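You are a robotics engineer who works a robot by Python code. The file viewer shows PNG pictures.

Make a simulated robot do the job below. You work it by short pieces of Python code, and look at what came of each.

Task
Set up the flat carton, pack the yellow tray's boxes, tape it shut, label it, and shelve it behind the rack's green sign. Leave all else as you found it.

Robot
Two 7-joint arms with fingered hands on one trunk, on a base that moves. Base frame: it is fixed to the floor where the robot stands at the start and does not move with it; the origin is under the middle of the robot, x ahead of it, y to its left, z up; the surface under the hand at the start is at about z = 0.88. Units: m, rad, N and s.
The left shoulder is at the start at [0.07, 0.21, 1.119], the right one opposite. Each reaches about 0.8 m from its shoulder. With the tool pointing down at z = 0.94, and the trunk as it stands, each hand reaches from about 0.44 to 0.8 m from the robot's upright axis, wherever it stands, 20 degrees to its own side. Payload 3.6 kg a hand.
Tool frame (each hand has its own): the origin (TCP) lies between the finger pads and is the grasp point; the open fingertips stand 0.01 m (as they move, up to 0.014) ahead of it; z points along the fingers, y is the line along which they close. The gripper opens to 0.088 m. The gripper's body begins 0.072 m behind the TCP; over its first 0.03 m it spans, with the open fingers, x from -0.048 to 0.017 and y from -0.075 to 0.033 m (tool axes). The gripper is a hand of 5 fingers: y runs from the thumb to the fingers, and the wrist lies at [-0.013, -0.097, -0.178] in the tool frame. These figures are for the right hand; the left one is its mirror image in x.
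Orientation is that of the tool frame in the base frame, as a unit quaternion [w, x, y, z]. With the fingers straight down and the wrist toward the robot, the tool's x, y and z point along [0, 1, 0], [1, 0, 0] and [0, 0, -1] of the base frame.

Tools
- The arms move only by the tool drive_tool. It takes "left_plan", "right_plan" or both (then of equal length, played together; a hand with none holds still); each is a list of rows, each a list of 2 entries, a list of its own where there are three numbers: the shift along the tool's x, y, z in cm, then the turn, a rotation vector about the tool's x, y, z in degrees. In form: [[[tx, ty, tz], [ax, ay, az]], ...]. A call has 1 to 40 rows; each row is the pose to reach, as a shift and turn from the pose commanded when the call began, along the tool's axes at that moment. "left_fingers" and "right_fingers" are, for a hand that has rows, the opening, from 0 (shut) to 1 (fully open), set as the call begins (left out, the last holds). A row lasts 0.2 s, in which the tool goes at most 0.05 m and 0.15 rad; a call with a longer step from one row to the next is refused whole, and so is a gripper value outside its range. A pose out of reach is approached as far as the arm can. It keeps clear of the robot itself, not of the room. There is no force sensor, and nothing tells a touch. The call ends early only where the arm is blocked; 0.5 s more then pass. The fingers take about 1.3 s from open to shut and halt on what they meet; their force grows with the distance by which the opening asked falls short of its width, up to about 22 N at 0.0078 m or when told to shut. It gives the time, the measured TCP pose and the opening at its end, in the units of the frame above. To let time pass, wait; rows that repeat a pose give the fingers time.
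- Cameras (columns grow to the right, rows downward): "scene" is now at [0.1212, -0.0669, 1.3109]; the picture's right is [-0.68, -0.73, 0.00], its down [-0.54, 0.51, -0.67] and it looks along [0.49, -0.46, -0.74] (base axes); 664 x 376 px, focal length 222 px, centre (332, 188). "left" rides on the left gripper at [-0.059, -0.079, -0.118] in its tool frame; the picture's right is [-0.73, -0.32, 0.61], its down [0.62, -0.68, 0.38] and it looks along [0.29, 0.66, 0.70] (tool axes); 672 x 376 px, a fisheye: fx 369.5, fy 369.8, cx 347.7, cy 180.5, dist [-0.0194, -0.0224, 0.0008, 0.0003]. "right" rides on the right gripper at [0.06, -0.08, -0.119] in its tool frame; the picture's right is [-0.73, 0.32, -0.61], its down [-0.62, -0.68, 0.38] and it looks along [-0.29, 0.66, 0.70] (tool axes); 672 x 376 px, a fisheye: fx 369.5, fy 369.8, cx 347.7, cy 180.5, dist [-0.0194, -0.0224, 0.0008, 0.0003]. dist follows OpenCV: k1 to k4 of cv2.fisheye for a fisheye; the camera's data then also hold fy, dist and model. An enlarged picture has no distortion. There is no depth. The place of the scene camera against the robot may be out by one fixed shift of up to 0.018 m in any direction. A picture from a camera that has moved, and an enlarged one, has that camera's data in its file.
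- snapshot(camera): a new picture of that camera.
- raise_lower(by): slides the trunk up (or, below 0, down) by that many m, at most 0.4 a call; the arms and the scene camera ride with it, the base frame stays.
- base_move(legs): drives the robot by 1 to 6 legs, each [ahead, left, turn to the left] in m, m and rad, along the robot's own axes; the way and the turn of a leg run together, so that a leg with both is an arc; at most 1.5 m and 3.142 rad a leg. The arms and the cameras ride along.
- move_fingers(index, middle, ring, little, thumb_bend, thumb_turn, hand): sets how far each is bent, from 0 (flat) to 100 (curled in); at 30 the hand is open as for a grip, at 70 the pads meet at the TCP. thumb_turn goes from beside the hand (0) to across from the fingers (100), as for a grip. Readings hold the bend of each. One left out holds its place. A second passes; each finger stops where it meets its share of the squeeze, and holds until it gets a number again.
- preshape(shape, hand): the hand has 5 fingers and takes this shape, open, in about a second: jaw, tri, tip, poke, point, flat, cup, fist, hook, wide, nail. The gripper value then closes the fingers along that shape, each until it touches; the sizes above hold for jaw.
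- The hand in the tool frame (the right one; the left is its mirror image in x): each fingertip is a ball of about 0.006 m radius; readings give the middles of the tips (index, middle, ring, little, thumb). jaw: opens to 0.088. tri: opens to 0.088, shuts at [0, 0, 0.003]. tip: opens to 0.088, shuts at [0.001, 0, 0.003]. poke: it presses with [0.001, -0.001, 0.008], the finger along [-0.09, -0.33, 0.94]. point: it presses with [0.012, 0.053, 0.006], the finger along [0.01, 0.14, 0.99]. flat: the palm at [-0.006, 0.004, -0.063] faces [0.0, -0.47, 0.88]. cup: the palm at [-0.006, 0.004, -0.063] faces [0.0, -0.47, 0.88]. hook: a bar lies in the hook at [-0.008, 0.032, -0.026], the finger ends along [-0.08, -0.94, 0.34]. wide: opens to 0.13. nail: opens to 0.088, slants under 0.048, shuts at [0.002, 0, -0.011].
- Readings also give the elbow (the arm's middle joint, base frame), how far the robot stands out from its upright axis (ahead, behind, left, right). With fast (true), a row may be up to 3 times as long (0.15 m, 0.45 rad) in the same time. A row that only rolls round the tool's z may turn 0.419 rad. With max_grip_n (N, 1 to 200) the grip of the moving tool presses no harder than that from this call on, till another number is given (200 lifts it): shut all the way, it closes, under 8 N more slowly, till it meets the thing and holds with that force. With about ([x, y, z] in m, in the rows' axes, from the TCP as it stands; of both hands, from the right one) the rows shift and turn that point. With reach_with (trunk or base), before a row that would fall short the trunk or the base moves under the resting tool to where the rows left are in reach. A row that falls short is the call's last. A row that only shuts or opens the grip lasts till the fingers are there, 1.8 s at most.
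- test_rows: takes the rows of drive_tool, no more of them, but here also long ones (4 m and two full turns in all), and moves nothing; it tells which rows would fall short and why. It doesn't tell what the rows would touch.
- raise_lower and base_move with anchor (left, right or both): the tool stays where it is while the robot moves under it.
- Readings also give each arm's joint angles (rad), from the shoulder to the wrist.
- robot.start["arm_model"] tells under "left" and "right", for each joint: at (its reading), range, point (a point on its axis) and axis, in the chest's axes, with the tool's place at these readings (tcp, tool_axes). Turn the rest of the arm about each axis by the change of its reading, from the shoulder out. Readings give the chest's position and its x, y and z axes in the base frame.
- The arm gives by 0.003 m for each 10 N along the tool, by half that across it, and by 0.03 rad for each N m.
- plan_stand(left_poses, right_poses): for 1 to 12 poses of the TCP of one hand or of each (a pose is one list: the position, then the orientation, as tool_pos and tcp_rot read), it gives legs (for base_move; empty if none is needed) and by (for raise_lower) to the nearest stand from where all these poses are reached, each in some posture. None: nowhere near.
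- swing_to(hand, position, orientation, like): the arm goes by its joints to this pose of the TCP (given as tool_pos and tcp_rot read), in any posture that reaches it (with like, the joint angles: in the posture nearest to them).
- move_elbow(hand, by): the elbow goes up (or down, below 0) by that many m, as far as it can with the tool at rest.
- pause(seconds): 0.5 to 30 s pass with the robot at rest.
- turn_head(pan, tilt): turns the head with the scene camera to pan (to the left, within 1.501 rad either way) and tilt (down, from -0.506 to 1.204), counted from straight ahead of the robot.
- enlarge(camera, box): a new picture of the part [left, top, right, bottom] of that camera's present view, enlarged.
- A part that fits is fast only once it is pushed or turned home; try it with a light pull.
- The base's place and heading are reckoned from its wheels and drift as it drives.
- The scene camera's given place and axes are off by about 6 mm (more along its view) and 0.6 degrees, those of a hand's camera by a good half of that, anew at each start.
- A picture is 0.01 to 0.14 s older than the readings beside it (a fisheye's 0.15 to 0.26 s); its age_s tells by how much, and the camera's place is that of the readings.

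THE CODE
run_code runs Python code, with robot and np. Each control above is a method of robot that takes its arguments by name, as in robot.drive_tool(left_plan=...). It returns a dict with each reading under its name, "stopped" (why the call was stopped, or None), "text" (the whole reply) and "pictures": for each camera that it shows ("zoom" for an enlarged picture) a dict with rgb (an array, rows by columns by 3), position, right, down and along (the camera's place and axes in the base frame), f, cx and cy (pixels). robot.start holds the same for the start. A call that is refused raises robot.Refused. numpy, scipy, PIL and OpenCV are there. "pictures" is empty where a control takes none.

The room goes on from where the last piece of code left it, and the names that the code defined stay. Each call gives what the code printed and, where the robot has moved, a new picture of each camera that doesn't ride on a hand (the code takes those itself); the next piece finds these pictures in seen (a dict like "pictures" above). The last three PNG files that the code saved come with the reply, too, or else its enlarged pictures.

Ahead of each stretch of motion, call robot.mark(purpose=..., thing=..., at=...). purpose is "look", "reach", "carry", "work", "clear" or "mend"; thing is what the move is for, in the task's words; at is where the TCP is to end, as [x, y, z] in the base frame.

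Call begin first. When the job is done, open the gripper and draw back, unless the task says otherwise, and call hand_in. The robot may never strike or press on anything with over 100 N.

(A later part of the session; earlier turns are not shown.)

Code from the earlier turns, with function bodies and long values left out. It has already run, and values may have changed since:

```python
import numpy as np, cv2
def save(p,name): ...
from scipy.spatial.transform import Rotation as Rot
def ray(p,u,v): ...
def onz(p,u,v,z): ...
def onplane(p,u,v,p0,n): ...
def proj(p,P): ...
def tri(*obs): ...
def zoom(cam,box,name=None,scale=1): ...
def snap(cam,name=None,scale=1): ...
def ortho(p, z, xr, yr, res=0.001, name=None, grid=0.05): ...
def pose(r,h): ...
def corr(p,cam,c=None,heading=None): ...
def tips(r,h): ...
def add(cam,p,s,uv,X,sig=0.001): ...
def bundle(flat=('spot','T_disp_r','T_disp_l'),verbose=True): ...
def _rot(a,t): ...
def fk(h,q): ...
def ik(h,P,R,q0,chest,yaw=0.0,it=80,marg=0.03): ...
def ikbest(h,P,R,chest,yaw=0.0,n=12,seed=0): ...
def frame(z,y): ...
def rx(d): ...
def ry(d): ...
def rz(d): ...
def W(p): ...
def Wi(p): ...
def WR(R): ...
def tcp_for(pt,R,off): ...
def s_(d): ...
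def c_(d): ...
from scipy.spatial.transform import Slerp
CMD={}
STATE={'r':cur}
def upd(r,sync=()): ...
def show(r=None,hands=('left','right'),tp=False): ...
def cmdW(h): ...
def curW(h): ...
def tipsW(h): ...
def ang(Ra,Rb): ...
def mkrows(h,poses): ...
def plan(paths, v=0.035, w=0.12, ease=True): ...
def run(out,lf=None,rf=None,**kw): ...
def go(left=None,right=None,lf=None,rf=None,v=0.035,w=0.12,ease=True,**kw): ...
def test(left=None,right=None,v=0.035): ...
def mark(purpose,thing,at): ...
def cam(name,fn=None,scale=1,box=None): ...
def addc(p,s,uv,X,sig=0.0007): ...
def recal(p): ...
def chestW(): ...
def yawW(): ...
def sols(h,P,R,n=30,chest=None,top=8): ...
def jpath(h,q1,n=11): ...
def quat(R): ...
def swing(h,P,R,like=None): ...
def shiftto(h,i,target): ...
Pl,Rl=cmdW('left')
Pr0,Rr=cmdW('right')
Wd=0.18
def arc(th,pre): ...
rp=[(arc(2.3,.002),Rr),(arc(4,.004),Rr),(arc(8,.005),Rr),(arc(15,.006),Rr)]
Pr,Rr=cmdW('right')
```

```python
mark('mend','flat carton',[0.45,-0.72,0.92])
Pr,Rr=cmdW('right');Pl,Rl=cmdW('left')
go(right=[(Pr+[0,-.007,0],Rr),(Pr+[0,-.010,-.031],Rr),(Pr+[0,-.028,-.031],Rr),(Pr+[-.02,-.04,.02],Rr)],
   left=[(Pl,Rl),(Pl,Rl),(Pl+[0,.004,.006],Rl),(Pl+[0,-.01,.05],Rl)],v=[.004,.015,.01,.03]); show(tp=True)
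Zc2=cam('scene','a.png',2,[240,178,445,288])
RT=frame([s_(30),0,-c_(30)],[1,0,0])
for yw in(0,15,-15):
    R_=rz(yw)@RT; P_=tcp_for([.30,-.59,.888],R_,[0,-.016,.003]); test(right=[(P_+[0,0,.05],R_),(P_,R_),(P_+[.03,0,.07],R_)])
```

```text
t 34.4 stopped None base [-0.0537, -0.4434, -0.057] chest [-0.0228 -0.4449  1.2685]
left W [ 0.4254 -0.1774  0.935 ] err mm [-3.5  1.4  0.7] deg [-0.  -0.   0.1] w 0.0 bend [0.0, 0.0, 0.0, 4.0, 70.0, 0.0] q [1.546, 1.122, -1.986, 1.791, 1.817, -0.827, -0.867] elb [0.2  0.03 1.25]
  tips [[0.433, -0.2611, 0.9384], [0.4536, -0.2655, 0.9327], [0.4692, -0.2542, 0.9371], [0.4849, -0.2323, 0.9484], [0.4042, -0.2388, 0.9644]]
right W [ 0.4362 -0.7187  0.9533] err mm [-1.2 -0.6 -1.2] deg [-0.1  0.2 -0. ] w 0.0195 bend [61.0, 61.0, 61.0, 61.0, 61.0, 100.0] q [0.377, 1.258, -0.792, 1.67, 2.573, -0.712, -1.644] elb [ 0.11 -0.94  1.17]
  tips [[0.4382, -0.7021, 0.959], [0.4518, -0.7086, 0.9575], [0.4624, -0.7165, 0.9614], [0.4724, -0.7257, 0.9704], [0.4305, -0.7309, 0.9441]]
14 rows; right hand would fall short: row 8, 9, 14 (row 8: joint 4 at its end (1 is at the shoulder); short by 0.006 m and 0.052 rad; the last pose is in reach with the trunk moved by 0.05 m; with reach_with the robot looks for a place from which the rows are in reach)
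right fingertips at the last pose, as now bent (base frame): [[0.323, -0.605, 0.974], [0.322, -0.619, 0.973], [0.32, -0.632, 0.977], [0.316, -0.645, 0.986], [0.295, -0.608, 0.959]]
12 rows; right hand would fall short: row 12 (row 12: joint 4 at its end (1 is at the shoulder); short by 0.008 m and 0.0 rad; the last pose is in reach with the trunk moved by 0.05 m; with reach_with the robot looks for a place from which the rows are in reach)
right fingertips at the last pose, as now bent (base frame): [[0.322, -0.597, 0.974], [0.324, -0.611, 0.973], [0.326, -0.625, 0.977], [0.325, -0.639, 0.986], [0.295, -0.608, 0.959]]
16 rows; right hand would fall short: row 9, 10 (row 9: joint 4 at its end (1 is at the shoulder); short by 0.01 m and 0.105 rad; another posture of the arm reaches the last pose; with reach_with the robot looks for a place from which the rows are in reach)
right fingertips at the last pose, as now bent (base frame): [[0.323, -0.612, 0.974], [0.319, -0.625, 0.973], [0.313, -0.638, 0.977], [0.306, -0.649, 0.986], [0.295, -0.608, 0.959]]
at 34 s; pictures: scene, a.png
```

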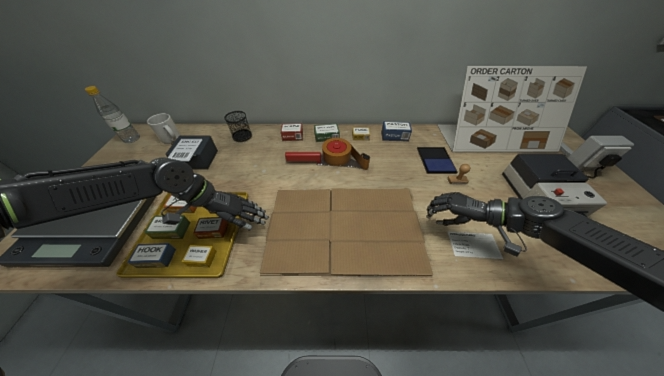

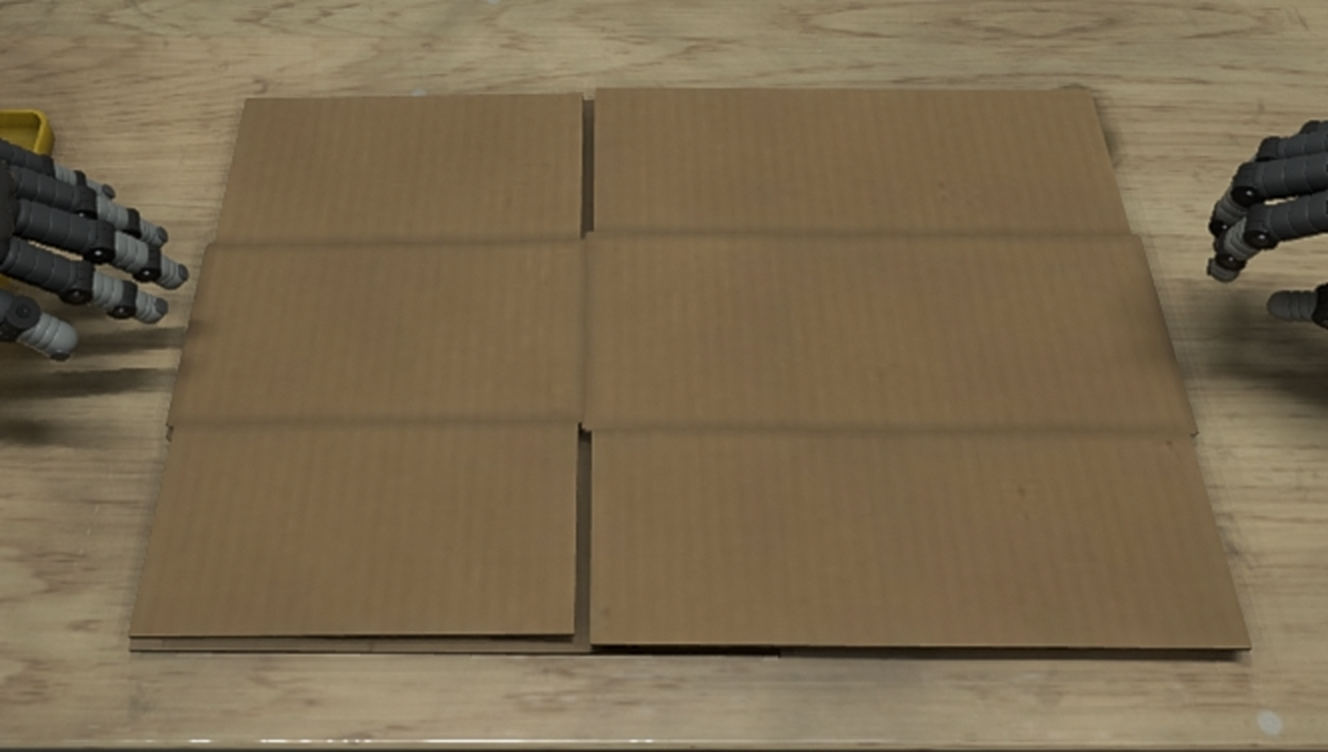

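```python
mark('reach','flat carton',[0.31,-0.59,0.90])
upd(robot.base_move(legs=[[-0.10,0,0]]),('left','right')); show()
ft=np.array(STATE['r']['left_fingertips'])
RL2=rz(15)@frame([0,s_(5),-c_(5)],[0,-1,0]); PL=tcp_for([.475,-.52,.92],RL2,ft[1])
RT=rz(8)@frame([s_(30),0,-c_(30)],[1,0,0]); PR=tcp_for([.295,-.60,.912],RT,[0,-.016,.003])
Pl,Rl=cmdW('left');Pr,Rr=cmdW('right')
lp=[((Pl+PL)/2+[0,0,.025],RL2),(PL,RL2)]; rp=[((Pr+PR)/2+[0,0,.015],Slerp([0,1],Rot.from_matrix([Rr,RT]))(.5).as_matrix()),(PR,RT)]
t=test(left=lp,right=rp)
```

```text
t 36.3 stopped None base [-0.149, -0.4402, -0.058] chest [-0.1218 -0.4461  1.2676]
left W [ 0.3263 -0.1767  0.9337] err mm [0. 0. 0.] deg [0. 0. 0.] w 0.0 bend [0.0, 0.0, 0.0, 4.0, 70.0, 0.0] q [1.545, 1.122, -1.986, 1.789, 1.819, -0.827, -0.869] elb [0.1  0.03 1.25]
right W [ 0.3385 -0.7185  0.9539] err mm [0. 0. 0.] deg [0. 0. 0.] w 0.0196 bend [61.0, 61.0, 61.0, 61.0, 61.0, 100.0] q [0.377, 1.257, -0.792, 1.669, 2.574, -0.714, -1.646] elb [ 0.01 -0.94  1.17]
10 rows; every row is in reach
left fingertips at the last pose, as now bent (base frame): [[0.423, -0.543, 0.928], [0.443, -0.547, 0.922], [0.459, -0.536, 0.927], [0.474, -0.513, 0.935], [0.393, -0.517, 0.949]]
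right fingertips at the last pose, as now bent (base frame): [[0.287, -0.608, 0.928], [0.287, -0.622, 0.926], [0.287, -0.636, 0.93], [0.285, -0.65, 0.94], [0.259, -0.616, 0.912]]
at 36 s; pictures: scene
```

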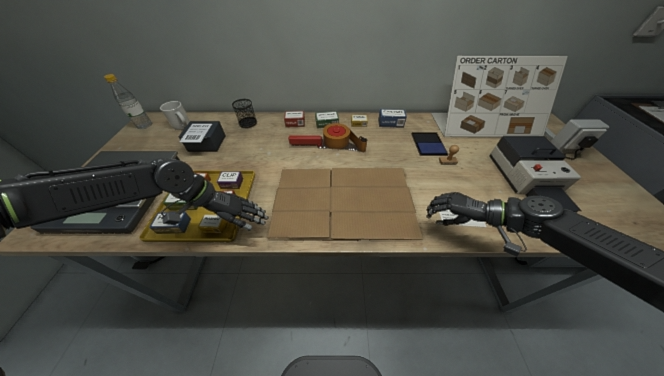

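```python
go(left=lp,right=rp); show(tp=True)
B1=cam('right','b.png',2);C1=cam('scene','c.png',2,[250,155,450,268])
```

```text
t 39.6 stopped None base [-0.149, -0.4402, -0.058] chest [-0.1226 -0.4454  1.2676]
left W [ 0.4428 -0.4365  0.9131] err mm [-0.6 -1.5  0.9] deg [ 0.1 -0.   0.1] w 0.0 bend [0.0, 0.0, 0.0, 4.0, 70.0, 0.0] q [1.407, 0.33, -1.869, 1.196, 1.887, -0.695, -0.62] elb [ 0.24 -0.17  1.21]
  tips [[0.4545, -0.5187, 0.9265], [0.4746, -0.5214, 0.9208], [0.4904, -0.5101, 0.9253], [0.5045, -0.4862, 0.9344], [0.4238, -0.4952, 0.9489]]
right W [ 0.3065 -0.5965  0.9241] err mm [-0.8  1.7  1.5] deg [-0.  -0.1  0.1] w 0.0196 bend [61.0, 61.0, 61.0, 61.0, 61.0, 100.0] q [0.503, 1.005, -1.372, 2.274, 2.609, 1.119, -1.564] elb [ 0.04 -0.9   1.1 ]
  tips [[0.3211, -0.5886, 0.9298], [0.3236, -0.6035, 0.9284], [0.3233, -0.6167, 0.9324], [0.3214, -0.6302, 0.9414], [0.2932, -0.5989, 0.9148]]
at 40 s; pictures: scene, b.png, c.png
```

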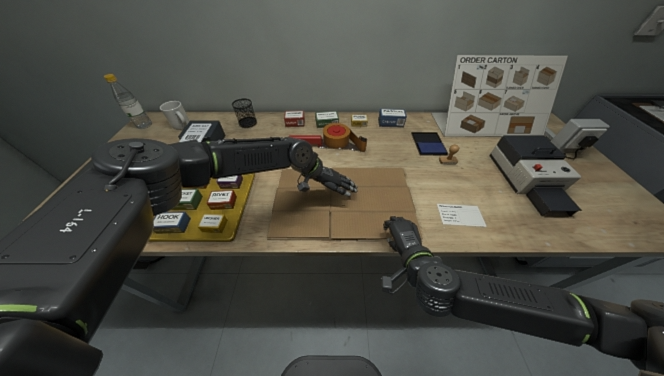

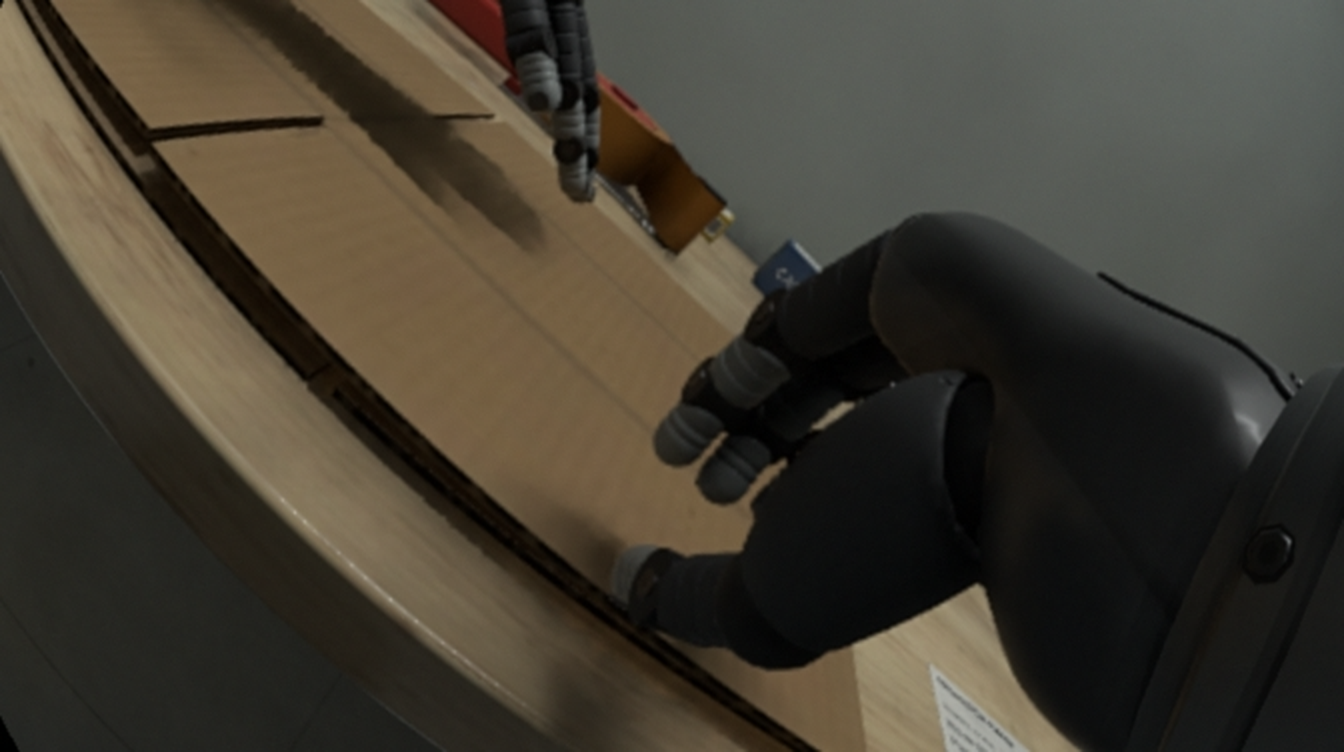

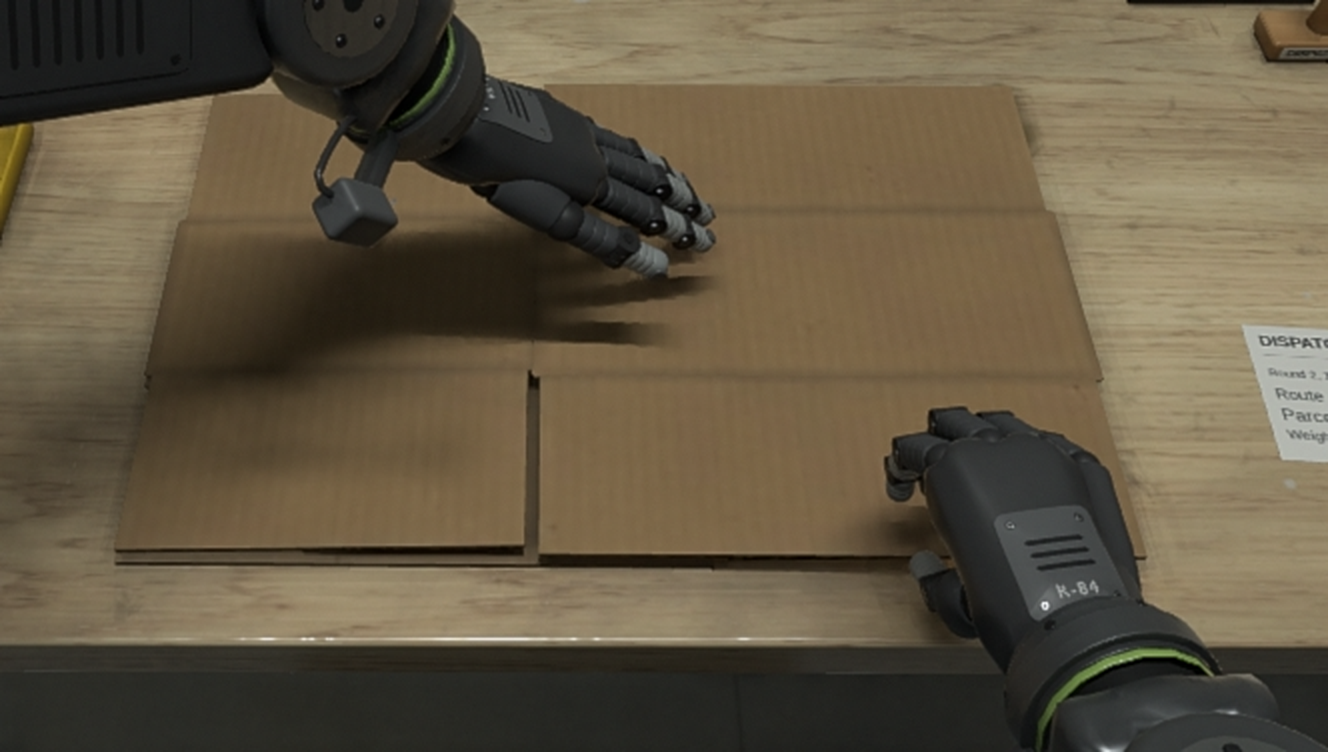

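```python
print('slot corner',tri((B1,152/2,143/2),(C1,539/2,553/2)),'crease',tri((B1,322/2,117/2),(C1,528/2,371/2)),'botflap end',tri((B1,306/2,379/2),(C1,713/2,567/2)))
for uv in[(330,347),(450,463),(560,557),(700,667)]: print(onz(B1,uv[0]/2,uv[1]/2,.893),onz(B1,uv[0]/2,uv[1]/2,.895))
for uv in[(539,553),(1145,556),(539,376),(1102,380),(117,549)]: print(onz(C1,uv[0]/2,uv[1]/2,.893))
```

```text
slot corner (array([ 0.3101, -0.4444,  0.8942]), [0.0004, 0.0004]) crease (array([ 0.403 , -0.4384,  0.8932]), [0.0008, 0.0008]) botflap end (array([ 0.31  , -0.5177,  0.8824]), [0.0008, 0.0008])
[ 0.3101 -0.5175  0.893 ] [ 0.3073 -0.5182  0.895 ]
[ 0.3099 -0.5549  0.893 ] [ 0.307  -0.5549  0.895 ]
[ 0.3104 -0.5871  0.893 ] [ 0.3075 -0.5864  0.895 ]
[ 0.3104 -0.6308  0.893 ] [ 0.3075 -0.6292  0.895 ]
[ 0.3112 -0.4446  0.893 ]
[ 0.3108 -0.6981  0.893 ]
[ 0.401  -0.4441  0.893 ]
[ 0.3999 -0.7019  0.893 ]
[ 0.3123 -0.2678  0.893 ]
at 40 s; pictures: none, as the robot has not moved
```

```python
mark('work','flat carton',[0.34,-0.60,0.95])
def T(a,z): return shiftto('right',4,[a,-.60,z])
def Lp(z): return shiftto('left',1,[.475,-.522,z])
rp=[T(.296,.890),T(.299,.8868),T(.3045,.8868),T(.308,.887)]+[T(.400-.0925*c_(f),.887+.0925*s_(f)) for f in(8,18,30)]
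lp=[Lp(.905),Lp(.900),Lp(.896),Lp(.8905)]+[Lp(.8905)]*3
go(left=lp,right=rp,v=[.015,.005,.004,.003,.007,.01,.012]); show(tp=True)
B1=cam('right','b.png',2);C1=cam('scene','c.png',2,[250,155,450,268])
```

```text
t 42.5 stopped None base [-0.1489, -0.4402, -0.058] chest [-0.1223 -0.4456  1.2663]
left W [ 0.4422 -0.4378  0.8848] err mm [-1.5 -2.1  2.8] deg [-0.7 -0.3  0.4] w 0.0 bend [0.0, 0.0, 0.0, 4.0, 70.0, 0.0] q [1.335, 0.311, -1.847, 1.131, 1.881, -0.667, -0.677] elb [ 0.24 -0.17  1.19]
  tips [[0.4542, -0.5197, 0.8993], [0.475, -0.5233, 0.8961], [0.4901, -0.5109, 0.8982], [0.5041, -0.4869, 0.907], [0.4233, -0.496, 0.9213]]
right W [ 0.3333 -0.5987  0.9413] err mm [-0.6  0.6  0.3] deg [-0.2 -0.1  0. ] w 0.0205 bend [61.0, 61.0, 61.0, 61.0, 60.0, 100.0] q [0.571, 1.002, -1.335, 2.255, 2.717, 1.089, -1.609] elb [ 0.05 -0.9   1.11]
  tips [[0.348, -0.5908, 0.947], [0.3505, -0.6057, 0.9456], [0.3501, -0.6188, 0.9496], [0.3483, -0.6323, 0.9587], [0.3201, -0.6011, 0.932]]
at 43 s; pictures: scene, b.png, c.png
```

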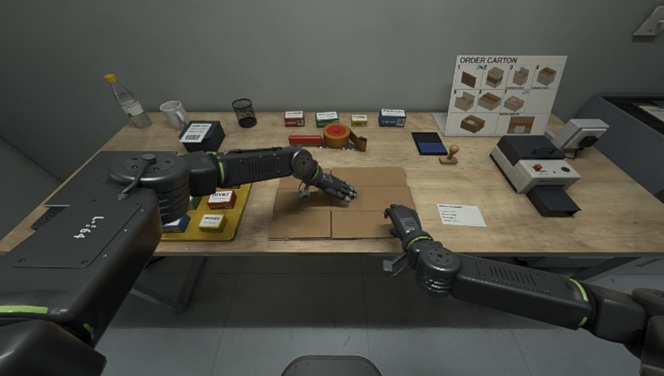

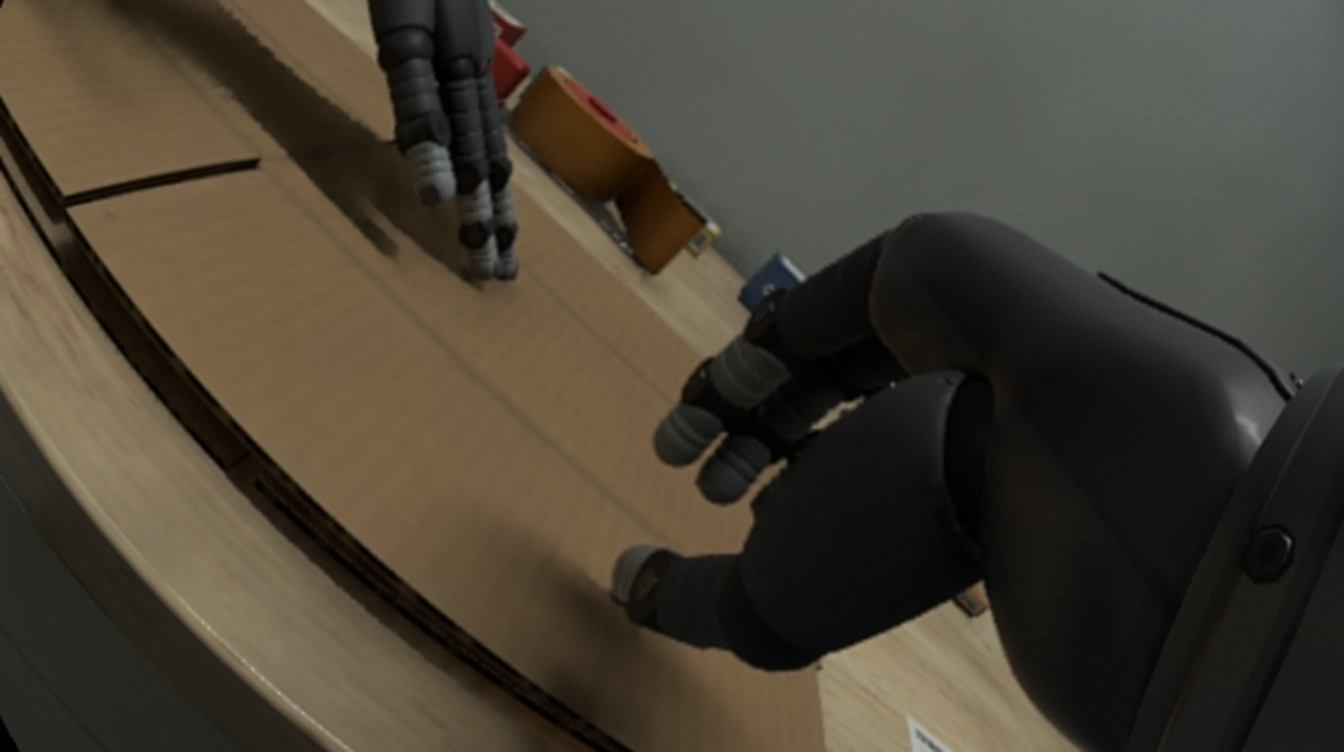

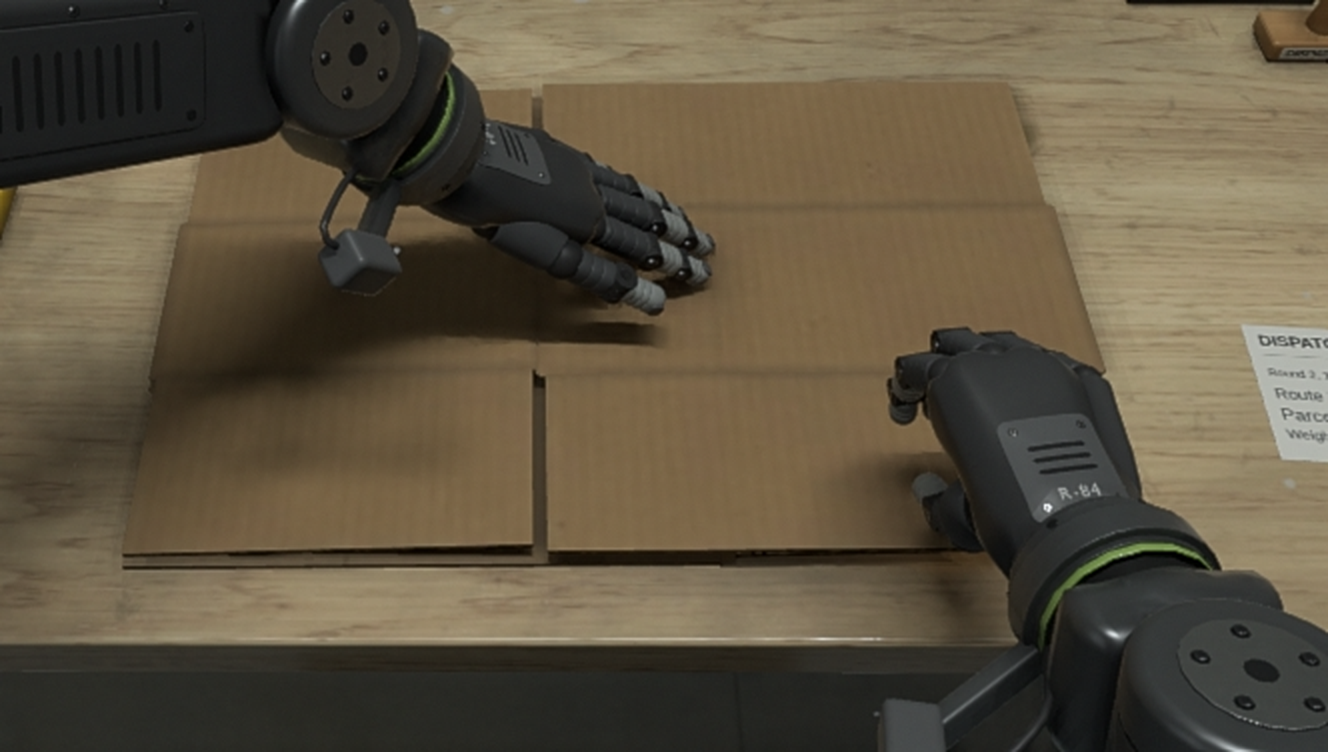

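```python
print('slot corner',tri((B1,67/2,206/2),(C1,548/2,551/2)),'crease',tri((B1,259/2,159/2),(C1,533/2,370/2)))
for uv in[(250,440),(380,560),(500,655),(620,742)]: print(onz(B1,uv[0]/2,uv[1]/2,.893))
for uv in[(548,551),(930,549),(545,375),(1103,373),(124,554)]: print(onz(C1,uv[0]/2,uv[1]/2,.893))
B2=cam('right','b.png',1.5,[80,180,340,376])
```

```text
slot corner (array([ 0.3091, -0.4486,  0.8995]), [0.0008, 0.0008]) crease (array([ 0.4022, -0.4413,  0.8959]), [0.0, 0.0])
[ 0.3156 -0.5212  0.893 ]
[ 0.3169 -0.5592  0.893 ]
[ 0.318  -0.5924  0.893 ]
[ 0.3179 -0.6274  0.893 ]
[ 0.3118 -0.4483  0.893 ]
[ 0.3134 -0.6087  0.893 ]
[ 0.4014 -0.4468  0.893 ]
[ 0.4037 -0.7035  0.893 ]
[ 0.3097 -0.271   0.893 ]
at 43 s; pictures: b.png
```

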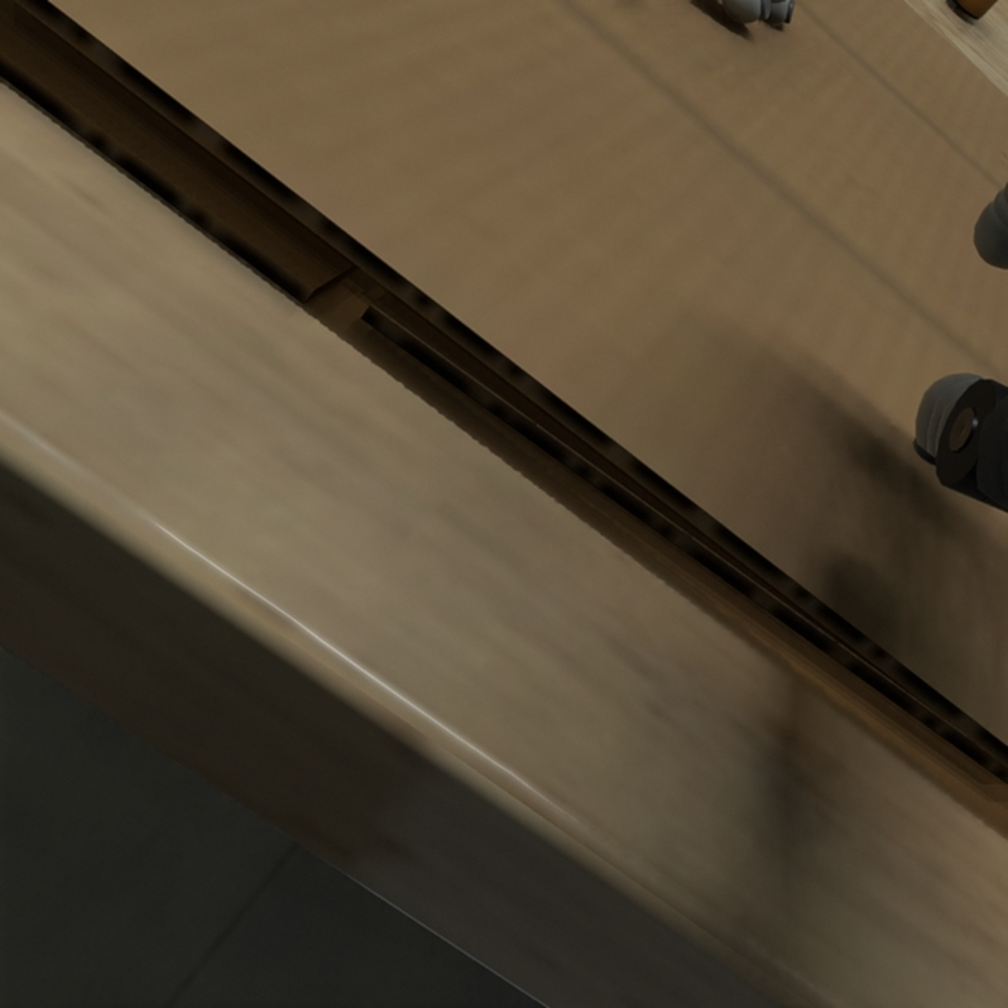

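```python
TH=np.array([0,-.0238,.003])
print('thumb now',STATE['r']['right_fingertips'][4])
def T(a,z,b=-.548): return tcp_for([a,b,z],RT,TH)+np.array([.0005,0,-.001]),RT
Pl,Rl=cmdW('left')
go(right=[T(.300,.915,-.56),T(.297,.892),T(.300,.8868)],left=[(Pl,Rl),(Pl+[0,0,-.002],Rl),(Pl+[0,0,-.004],Rl)],rf=0.4,v=[.025,.015,.005]); show(tp=True)
d=np.array([.300,-.548,.8868])-tipsW('right')[4]; d[1]=0; print(d)
def T2(a,z): P,R=T(a,z); return P+d,R
go(right=[T2(.309,.8870),T2(.3125,.890),T2(.318,.894),T2(.323,.901),T2(.328,.912),T2(.338,.935)],v=[.005,.003,.004,.006,.01,.015]); show(tp=True)
B1=cam('right','b.png',2);C1=cam('scene','c.png',2,[250,155,450,268])
```

```text
thumb now [-0.0005, -0.0163, 0.0013]
t 44.4 stopped None base [-0.149, -0.4402, -0.058] chest [-0.1239 -0.4469  1.2668]
left W [ 0.443  -0.4365  0.8836] err mm [-0.8 -0.8  5.6] deg [-1.3 -0.6  0.3] w 0.0 bend [0.0, 0.0, 0.0, 4.0, 70.0, 0.0] q [1.323, 0.314, -1.836, 1.124, 1.885, -0.66, -0.693] elb [ 0.23 -0.17  1.19]
  tips [[0.4549, -0.5183, 0.8991], [0.4765, -0.5237, 0.8965], [0.4907, -0.5095, 0.8981], [0.5047, -0.4854, 0.9067], [0.4238, -0.4944, 0.9207]]
right W [ 0.3189 -0.5438  0.9015] err mm [-0.5  1.5  1.2] deg [-0.1  0.1 -0. ] w 0.0356 bend [54.0, 54.0, 54.0, 54.0, 53.0, 100.0] q [0.506, 0.796, -1.391, 2.142, 2.594, 1.178, -1.614] elb [ 0.06 -0.85  1.06]
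  tips [[0.3403, -0.5358, 0.9106], [0.3417, -0.5497, 0.9107], [0.3425, -0.5637, 0.9137], [0.3409, -0.5772, 0.9235], [0.2993, -0.5467, 0.8882]]
[ 0.0007  0.     -0.0014]
t 47.2 stopped None base [-0.149, -0.4402, -0.058] chest [-0.1236 -0.4474  1.2668]
left W [ 0.4459 -0.436   0.8863] err mm [ 2.2 -0.3  8.3] deg [-2.  -0.9  1.2] w 0.0 bend [0.0, 0.0, 0.0, 4.0, 70.0, 0.0] q [1.325, 0.318, -1.836, 1.129, 1.883, -0.646, -0.681] elb [ 0.23 -0.16  1.19]
  tips [[0.4593, -0.5193, 0.9034], [0.4832, -0.5194, 0.8986], [0.4947, -0.5081, 0.9019], [0.5082, -0.4836, 0.9103], [0.4274, -0.4936, 0.924]]
right W [ 0.3563 -0.5447  0.9459] err mm [-1.7  0.7 -1.2] deg [-0.   0.2  0.1] w 0.0336 bend [54.0, 54.0, 54.0, 54.0, 56.0, 100.0] q [0.627, 0.796, -1.326, 2.168, 2.784, 1.182, -1.714] elb [ 0.09 -0.85  1.08]
  tips [[0.3778, -0.5366, 0.955], [0.3791, -0.5505, 0.9551], [0.38, -0.5646, 0.958], [0.3784, -0.578, 0.9678], [0.3401, -0.5465, 0.9339]]
at 47 s; pictures: scene, b.png, c.png
```

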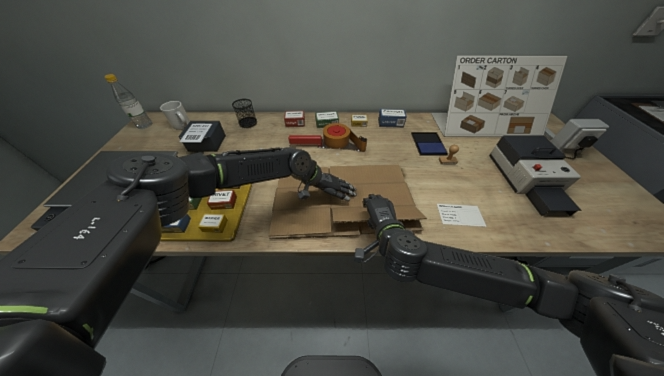

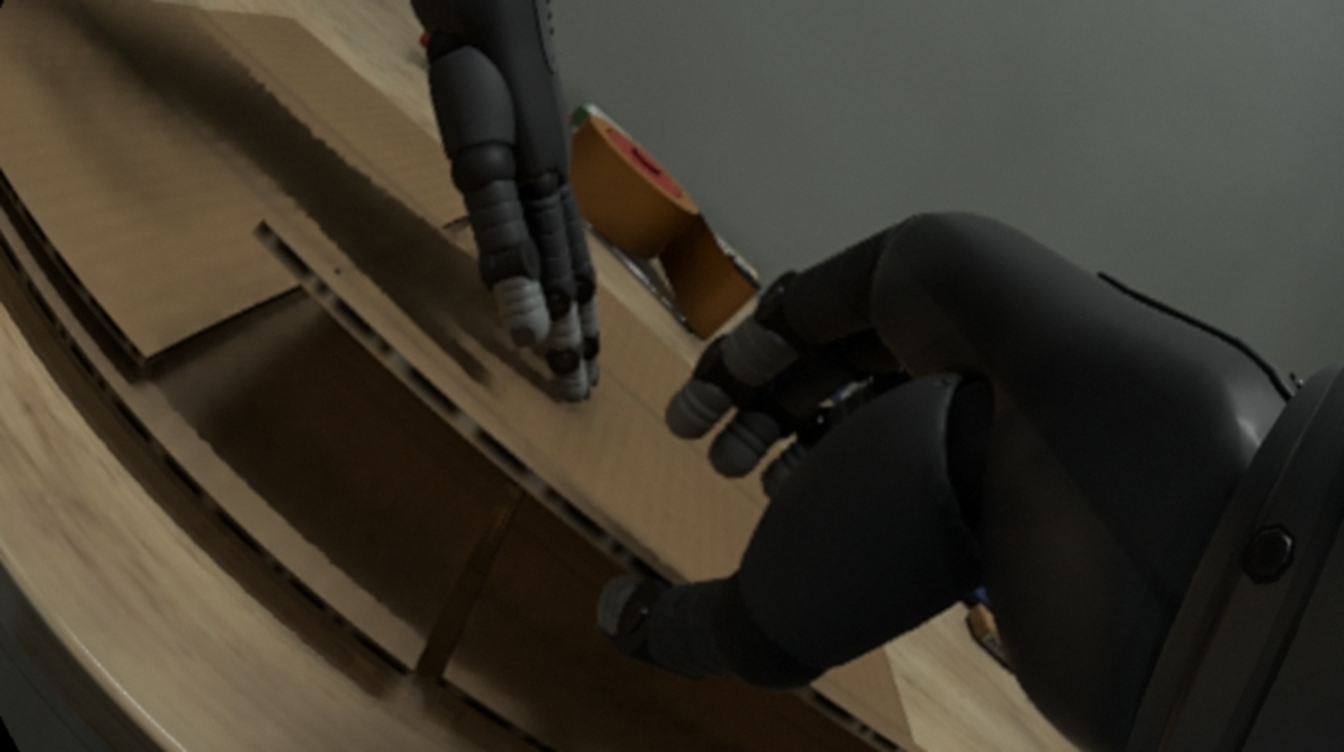

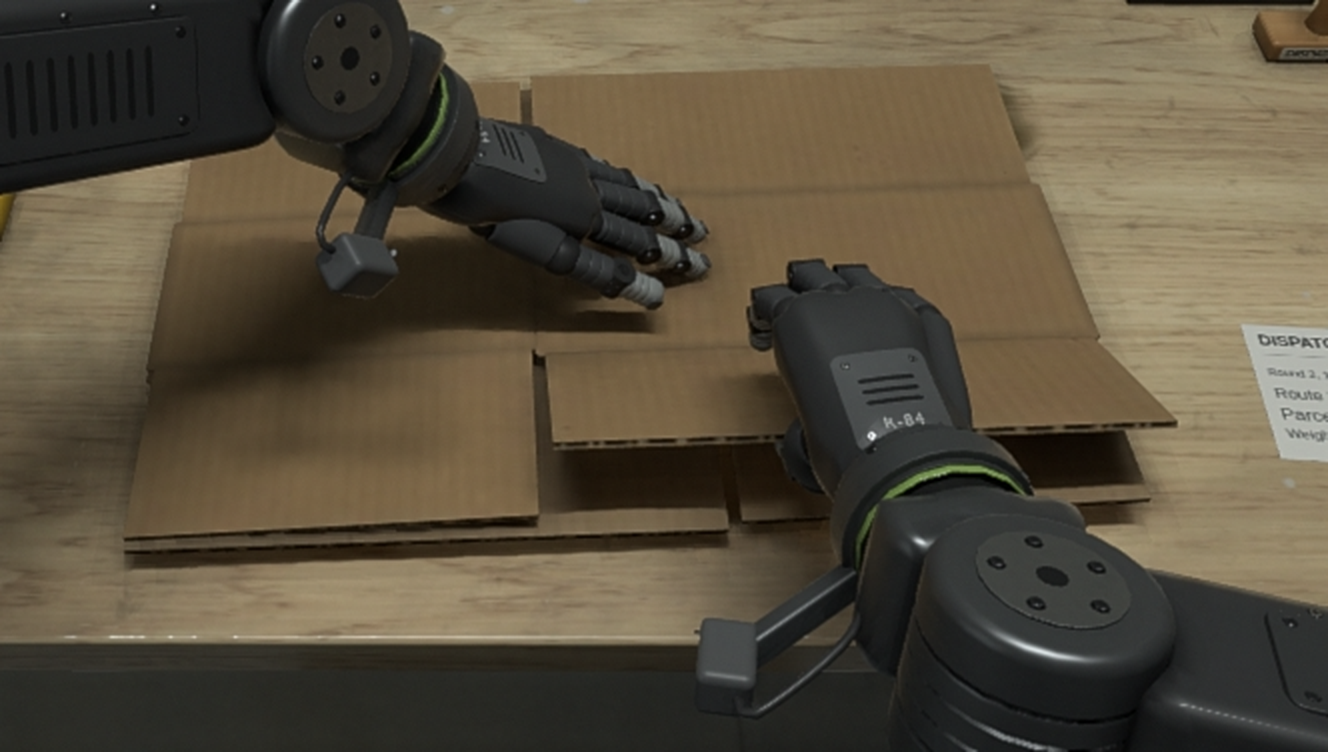

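```python
print('flap corner',tri((B1,263/2,221/2),(C1,552/2,442/2)),'W flap corner',tri((B1,146/2,356/2),(C1,538/2,516/2)),'bot L end',tri((B1,417/2,668/2),(C1,728/2,529/2)),'bot W',tri((B1,442/2,678/2),(C1,742/2,519/2)))
for uv,z in[((546,355),.902),((1098,339),.902),((1176,421),.952),((125,537),.897),((150,372),.89),((531,76),.893),((989,65),.893)]: print(uv,onz(C1,uv[0]/2,uv[1]/2,z))
A1=cam('left','a.png',2)
```

```text
flap corner (array([ 0.3322, -0.449 ,  0.9437]), [0.0007, 0.0007]) W flap corner (array([ 0.3195, -0.4442,  0.9091]), [0.0007, 0.0007]) bot L end (array([ 0.3148, -0.5225,  0.9061]), [0.0001, 0.0001]) bot W (array([ 0.3248, -0.5299,  0.8969]), [0.0003, 0.0003])
(546, 355) [ 0.4059 -0.447   0.902 ]
(1098, 339) [ 0.4162 -0.7016  0.902 ]
(1176, 421) [ 0.3385 -0.6997  0.952 ]
(125, 537) [ 0.315  -0.2709  0.897 ]
(150, 372) [ 0.404 -0.264  0.89 ]
(531, 76) [ 0.6001 -0.4383  0.893 ]
(989, 65) [ 0.6102 -0.6912  0.893 ]
at 47 s; pictures: a.png
```

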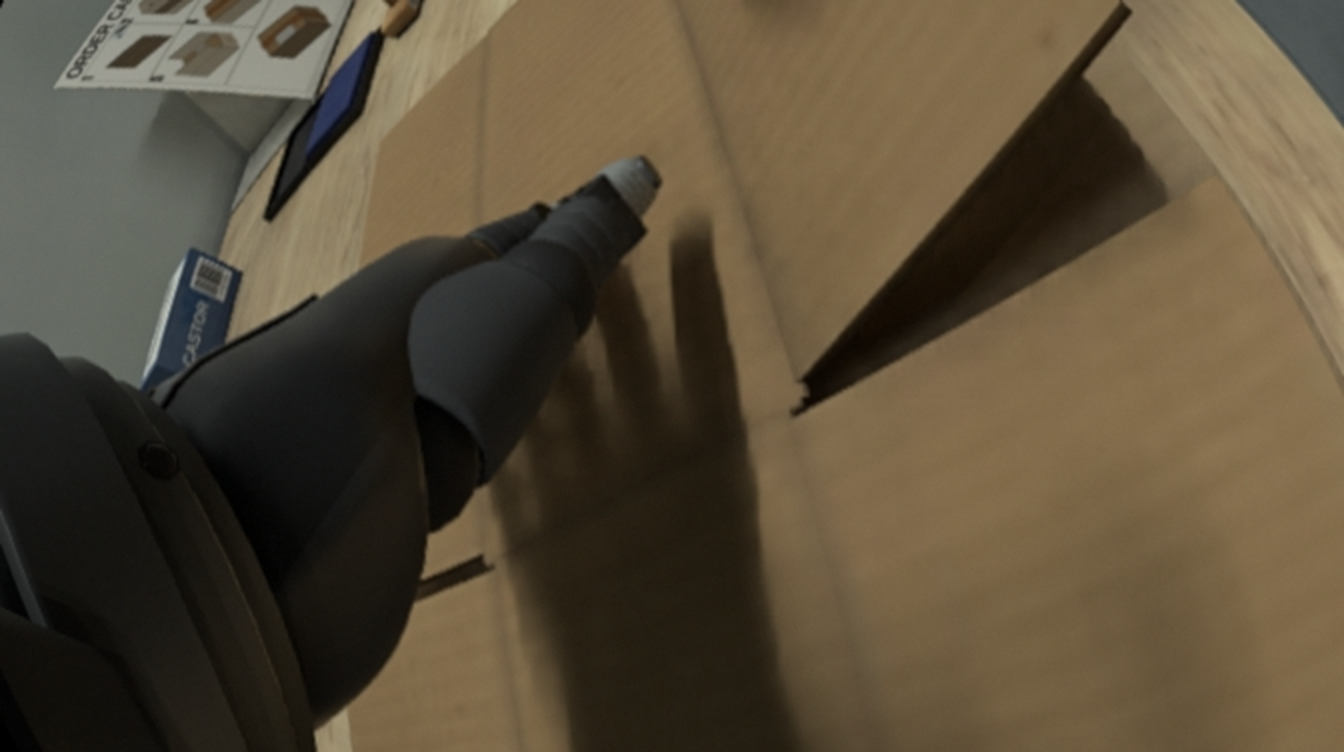

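```python
def T3(f,rad=.076,off=.008,b=-.543): 
    P,R=T(.411-rad*c_(f)-off*s_(f),.897+rad*s_(f)-off*c_(f),b); return P+d,R
go(right=[T3(48),T3(62),T3(76),T3(90)],v=.018); show(tp=True)
A1=cam('left','a.png',1);C1=cam('scene','c.png',1,[250,155,450,268])
```

```text
t 48.8 stopped None base [-0.1489, -0.4402, -0.058] chest [-0.1225 -0.446   1.2682]
left W [ 0.4478 -0.4352  0.8861] err mm [4.1 0.4 8.1] deg [-2.1 -0.9  1.4] w 0.0 bend [0.0, 1.0, 0.0, 4.0, 70.0, 0.0] q [1.321, 0.318, -1.834, 1.126, 1.883, -0.644, -0.681] elb [ 0.23 -0.17  1.19]
  tips [[0.4615, -0.5185, 0.9034], [0.4818, -0.5186, 0.8977], [0.4968, -0.5072, 0.9018], [0.5103, -0.4826, 0.9102], [0.4295, -0.4929, 0.9239]]
right W [ 0.3813 -0.5387  0.9686] err mm [-41.7   1.6 -16.5] deg [-0.1 -0.   0.1] w 0.0351 bend [54.0, 54.0, 54.0, 54.0, 54.0, 100.0] q [0.337, 0.616, -0.874, 2.143, 2.862, 1.096, -2.112] elb [ 0.05 -0.81  1.03]
  tips [[0.4027, -0.5306, 0.9778], [0.4041, -0.5446, 0.9779], [0.4049, -0.5586, 0.9809], [0.4033, -0.5721, 0.9907], [0.3597, -0.5414, 0.9525]]
at 49 s; pictures: scene, a.png, c.png
```

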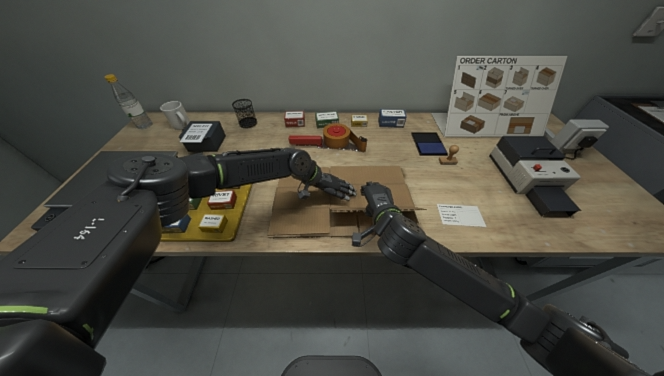

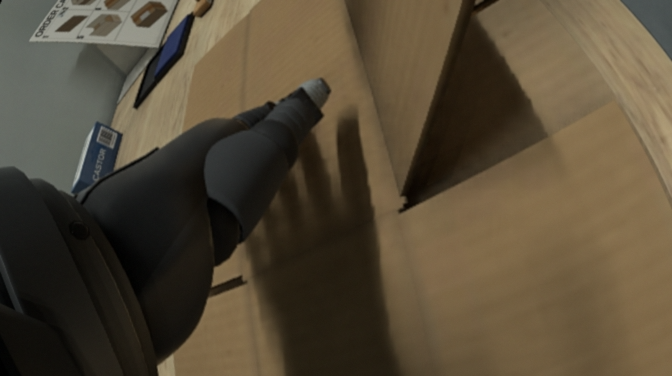

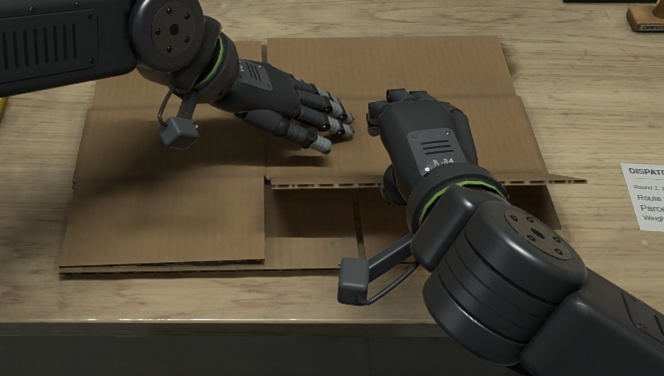

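```python
print(STATE['r']['text'][:700]); print([k for k in STATE['r'].keys()])
upd(STATE['r'],['right'])
```

```text
clock: 48.8
left_tool_pos: [0.422, -0.4603, 0.8861]
left_tcp_rot: [-0.024, 0.993, 0.114, 0.0]
left_width: 0.0
left_shape: flat
left_bend: [0.0, 1.0, 0.0, 4.0, 70.0, 0.0]
left_fingertips: [[-0.0103, 0.0828, -0.0213], [0.0092, 0.0889, -0.0158], [0.0268, 0.082, -0.0195], [0.0467, 0.0619, -0.0268], [-0.0336, 0.0483, -0.0403]]
left_joint angles: [1.321, 0.318, -1.834, 1.126, 1.883, -0.644, -0.681]
left_elbow: [0.224, -0.1803, 1.1878]
right_tool_pos: [0.3497, -0.5598, 0.9686]
right_tcp_rot: [0.176, 0.654, 0.711, 0.19]
right_width: 0.0351
right_shape: jaw
right_bend: [54.0, 54.0, 54.0, 54.0, 54.0, 100.0]
right_fingertips: [[0.005, 0.0239, 0.0032], [-0.009, 0.0234, 0.0028], [-0.023, 0.0239, -0.0003]
['stopped', 'text', 'clock', 'left_tool_pos', 'left_tcp_rot', 'left_width', 'left_shape', 'left_bend', 'left_fingertips', 'left_joint angles', 'left_elbow', 'right_tool_pos', 'right_tcp_rot', 'right_width', 'right_shape', 'right_bend', 'right_fingertips', 'right_joint angles', 'right_elbow', 'right hand out of reach, approached as far as the arm can', "right joints allow a turn about the tool's z of", 'trunk travel left (down, up)', 'robot x, y, heading', 'stands out', 'chest position', 'chest axes', 'head pan, tilt', 'pictures']
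at 49 s; pictures: none, as the robot has not moved
```

```python
def short(r): return r['stopped'] or any('out of reach' in k for k in r.keys())
def run(out,lf=None,rf=None,**kw):
    N=len(next(iter(out.values())))
    for s in range(0,N,40):
        a={h+'_plan':mkrows(h,p[s:s+40]) for h,p in out.items()}
        if lf is not None and s==0: a['left_fingers']=float(lf)
        if rf is not None and s==0: a['right_fingers']=float(rf)
        r=robot.drive_tool(**a,**kw); upd(r)
        if short(r):
            print('SHORT/STOPPED',r['stopped'],{k:v for k,v in r.items() if 'reach' in k or 'allow' in k}); upd(r,list(out)); raise RuntimeError('short')
        for h,p in out.items():
            P,R=p[s:s+40][-1]; CMD[h]=(W(P),WR(R))
    return r
def ok(left=None,right=None,v=0.035,quiet=True):
    paths={h:p for h,p in(('left',left),('right',right)) if p is not None}
    out=plan(paths,v); N=len(next(iter(out.values()))); idx=np.unique(np.linspace(0,N-1,min(N,40)).round().astype(int))
    r=robot.test_rows(**{h+'_plan':mkrows(h,[p[i] for i in idx]) for h,p in out.items()})
    good='every row is in reach' in r['text']
    if not good or not quiet: print(N,'rows:',r['text'].split('\n')[0][:400])
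    return good
def sgo(left=None,right=None,**kw):
    if not ok(left,right): raise RuntimeError('not in reach')
    return go(left,right,**kw)
print({k:v for k,v in STATE['r'].items() if 'reach' in k or 'allow' in k})
for yw in(-10,20,30):
    R_=rz(yw)@frame([s_(30),0,-c_(30)],[1,0,0])
    print(yw,ok(right=[(tcp_for([.411-.076*c_(f)-.008*s_(f),-.543,.897+.076*s_(f)-.008*c_(f)],R_,TH),R_) for f in(66,78,90)]))
RP=rz(3)@frame([s_(30),0,-c_(30)],[1,0,0])
for P_ in([.375,-.65,.955],[.375,-.56,1.10],[.375,-.42,1.12]):
    o=sols('right',P_,RP,top=6);print()
```

```text
{'right hand out of reach, approached as far as the arm can': 'row 3 (row 3: joint 5 at its end (1 is at the shoulder); short by 0.006 m and 0.0 rad)', "right joints allow a turn about the tool's z of": [0.873, 0.0]}
-10 True
4 rows: right hand would fall short: row 1, 2, 3, 4 (row 1: joint 5 at its end (1 is at the shoulder); short by 0.001 m and 0.052 rad; another posture of the arm reaches the last pose; with reach_with the robot looks for a place from which the rows are in reach)
20 False
6 rows: right hand would fall short: row 2, 3, 4, 5 (row 2: joint 5 at its end (1 is at the shoulder); short by 0.004 m and 0.105 rad; another posture of the arm reaches the last pose; with reach_with the robot looks for a place from which the rows are in reach)
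30 False
-0.345 [ 0.84  1.09 -1.52  2.17 -0.32 -1.04  1.68] elbow [ 0.07 -0.91  1.16] wrist [ 0.2  -0.67  1.06]
-0.345 [-0.15 -0.02  0.07  2.17  0.15 -0.86 -0.15] elbow [-0.07 -0.65  0.96] wrist [ 0.2  -0.67  1.06]
-0.345 [ 0.06  0.8  -0.54  2.17 -0.21 -0.89  1.03] elbow [-0.02 -0.86  1.05] wrist [ 0.2  -0.67  1.06]
-0.332 [ 1.1   1.08 -1.82  2.17 -0.33 -1.08  1.82] elbow [ 0.09 -0.91  1.19] wrist [ 0.2  -0.67  1.06]
-0.325 [ 1.15  1.07 -1.87  2.17 -0.33 -1.09  1.84] elbow [ 0.1  -0.91  1.19] wrist [ 0.2  -0.67  1.06]
-0.263 [-0.14 -0.14  0.14  2.17  0.19 -0.88 -0.31] elbow [-0.07 -0.62  0.96] wrist [ 0.2  -0.67  1.06]

-0.054 [ 0.13 -0.35 -0.15  2.39 -0.26 -1.36 -0.19] elbow [ 0.01 -0.55  0.99] wrist [ 0.2  -0.58  1.21]
-0.048 [ 0.13 -0.31 -0.16  2.39 -0.25 -1.37 -0.15] elbow [ 0.01 -0.56  0.98] wrist [ 0.2  -0.58  1.21]
-0.037 [ 0.12 -0.36 -0.14  2.39 -0.26 -1.35 -0.21] elbow [ 0.01 -0.54  0.99] wrist [ 0.2  -0.58  1.21]
-0.036 [ 0.12 -0.37 -0.14  2.39 -0.26 -1.35 -0.21] elbow [ 0.01 -0.54  0.99] wrist [ 0.2  -0.58  1.21]
-0.032 [ 0.12 -0.37 -0.14  2.39 -0.26 -1.35 -0.21] elbow [ 0.01 -0.54  0.99] wrist [ 0.2  -0.58  1.21]
-0.031 [-1.12  2.47  0.83  2.39  0.26 -1.35  2.09] elbow [ 0.18 -0.83  1.36] wrist [ 0.2  -0.58  1.21]

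-0.151 [ 2.28 -0.03 -2.34  2.15  0.71 -1.26  2.48] elbow [ 0.19 -0.62  1.45] wrist [ 0.2  -0.44  1.23]
-0.074 [ 2.19  0.05 -2.27  2.15 -2.47  1.34 -0.76] elbow [ 0.21 -0.65  1.43] wrist [ 0.2  -0.44  1.23]
-0.067 [ 2.19  0.06 -2.26  2.15  0.67 -1.35  2.37] elbow [ 0.21 -0.65  1.43] wrist [ 0.2  -0.44  1.23]
-0.063 [ 2.18  0.06 -2.26  2.15  0.67 -1.35  2.36] elbow [ 0.21 -0.65  1.43] wrist [ 0.2  -0.44  1.23]
-0.046 [ 2.16  0.08 -2.24  2.15 -2.48  1.37 -0.8 ] elbow [ 0.21 -0.66  1.43] wrist [ 0.2  -0.44  1.23]
0.003 [ 0.22 -0.37 -0.59  2.15  2.5   1.38 -2.93] elbow [ 0.03 -0.53  1.  ] wrist [ 0.2  -0.44  1.22]
at 49 s; pictures: scene
```

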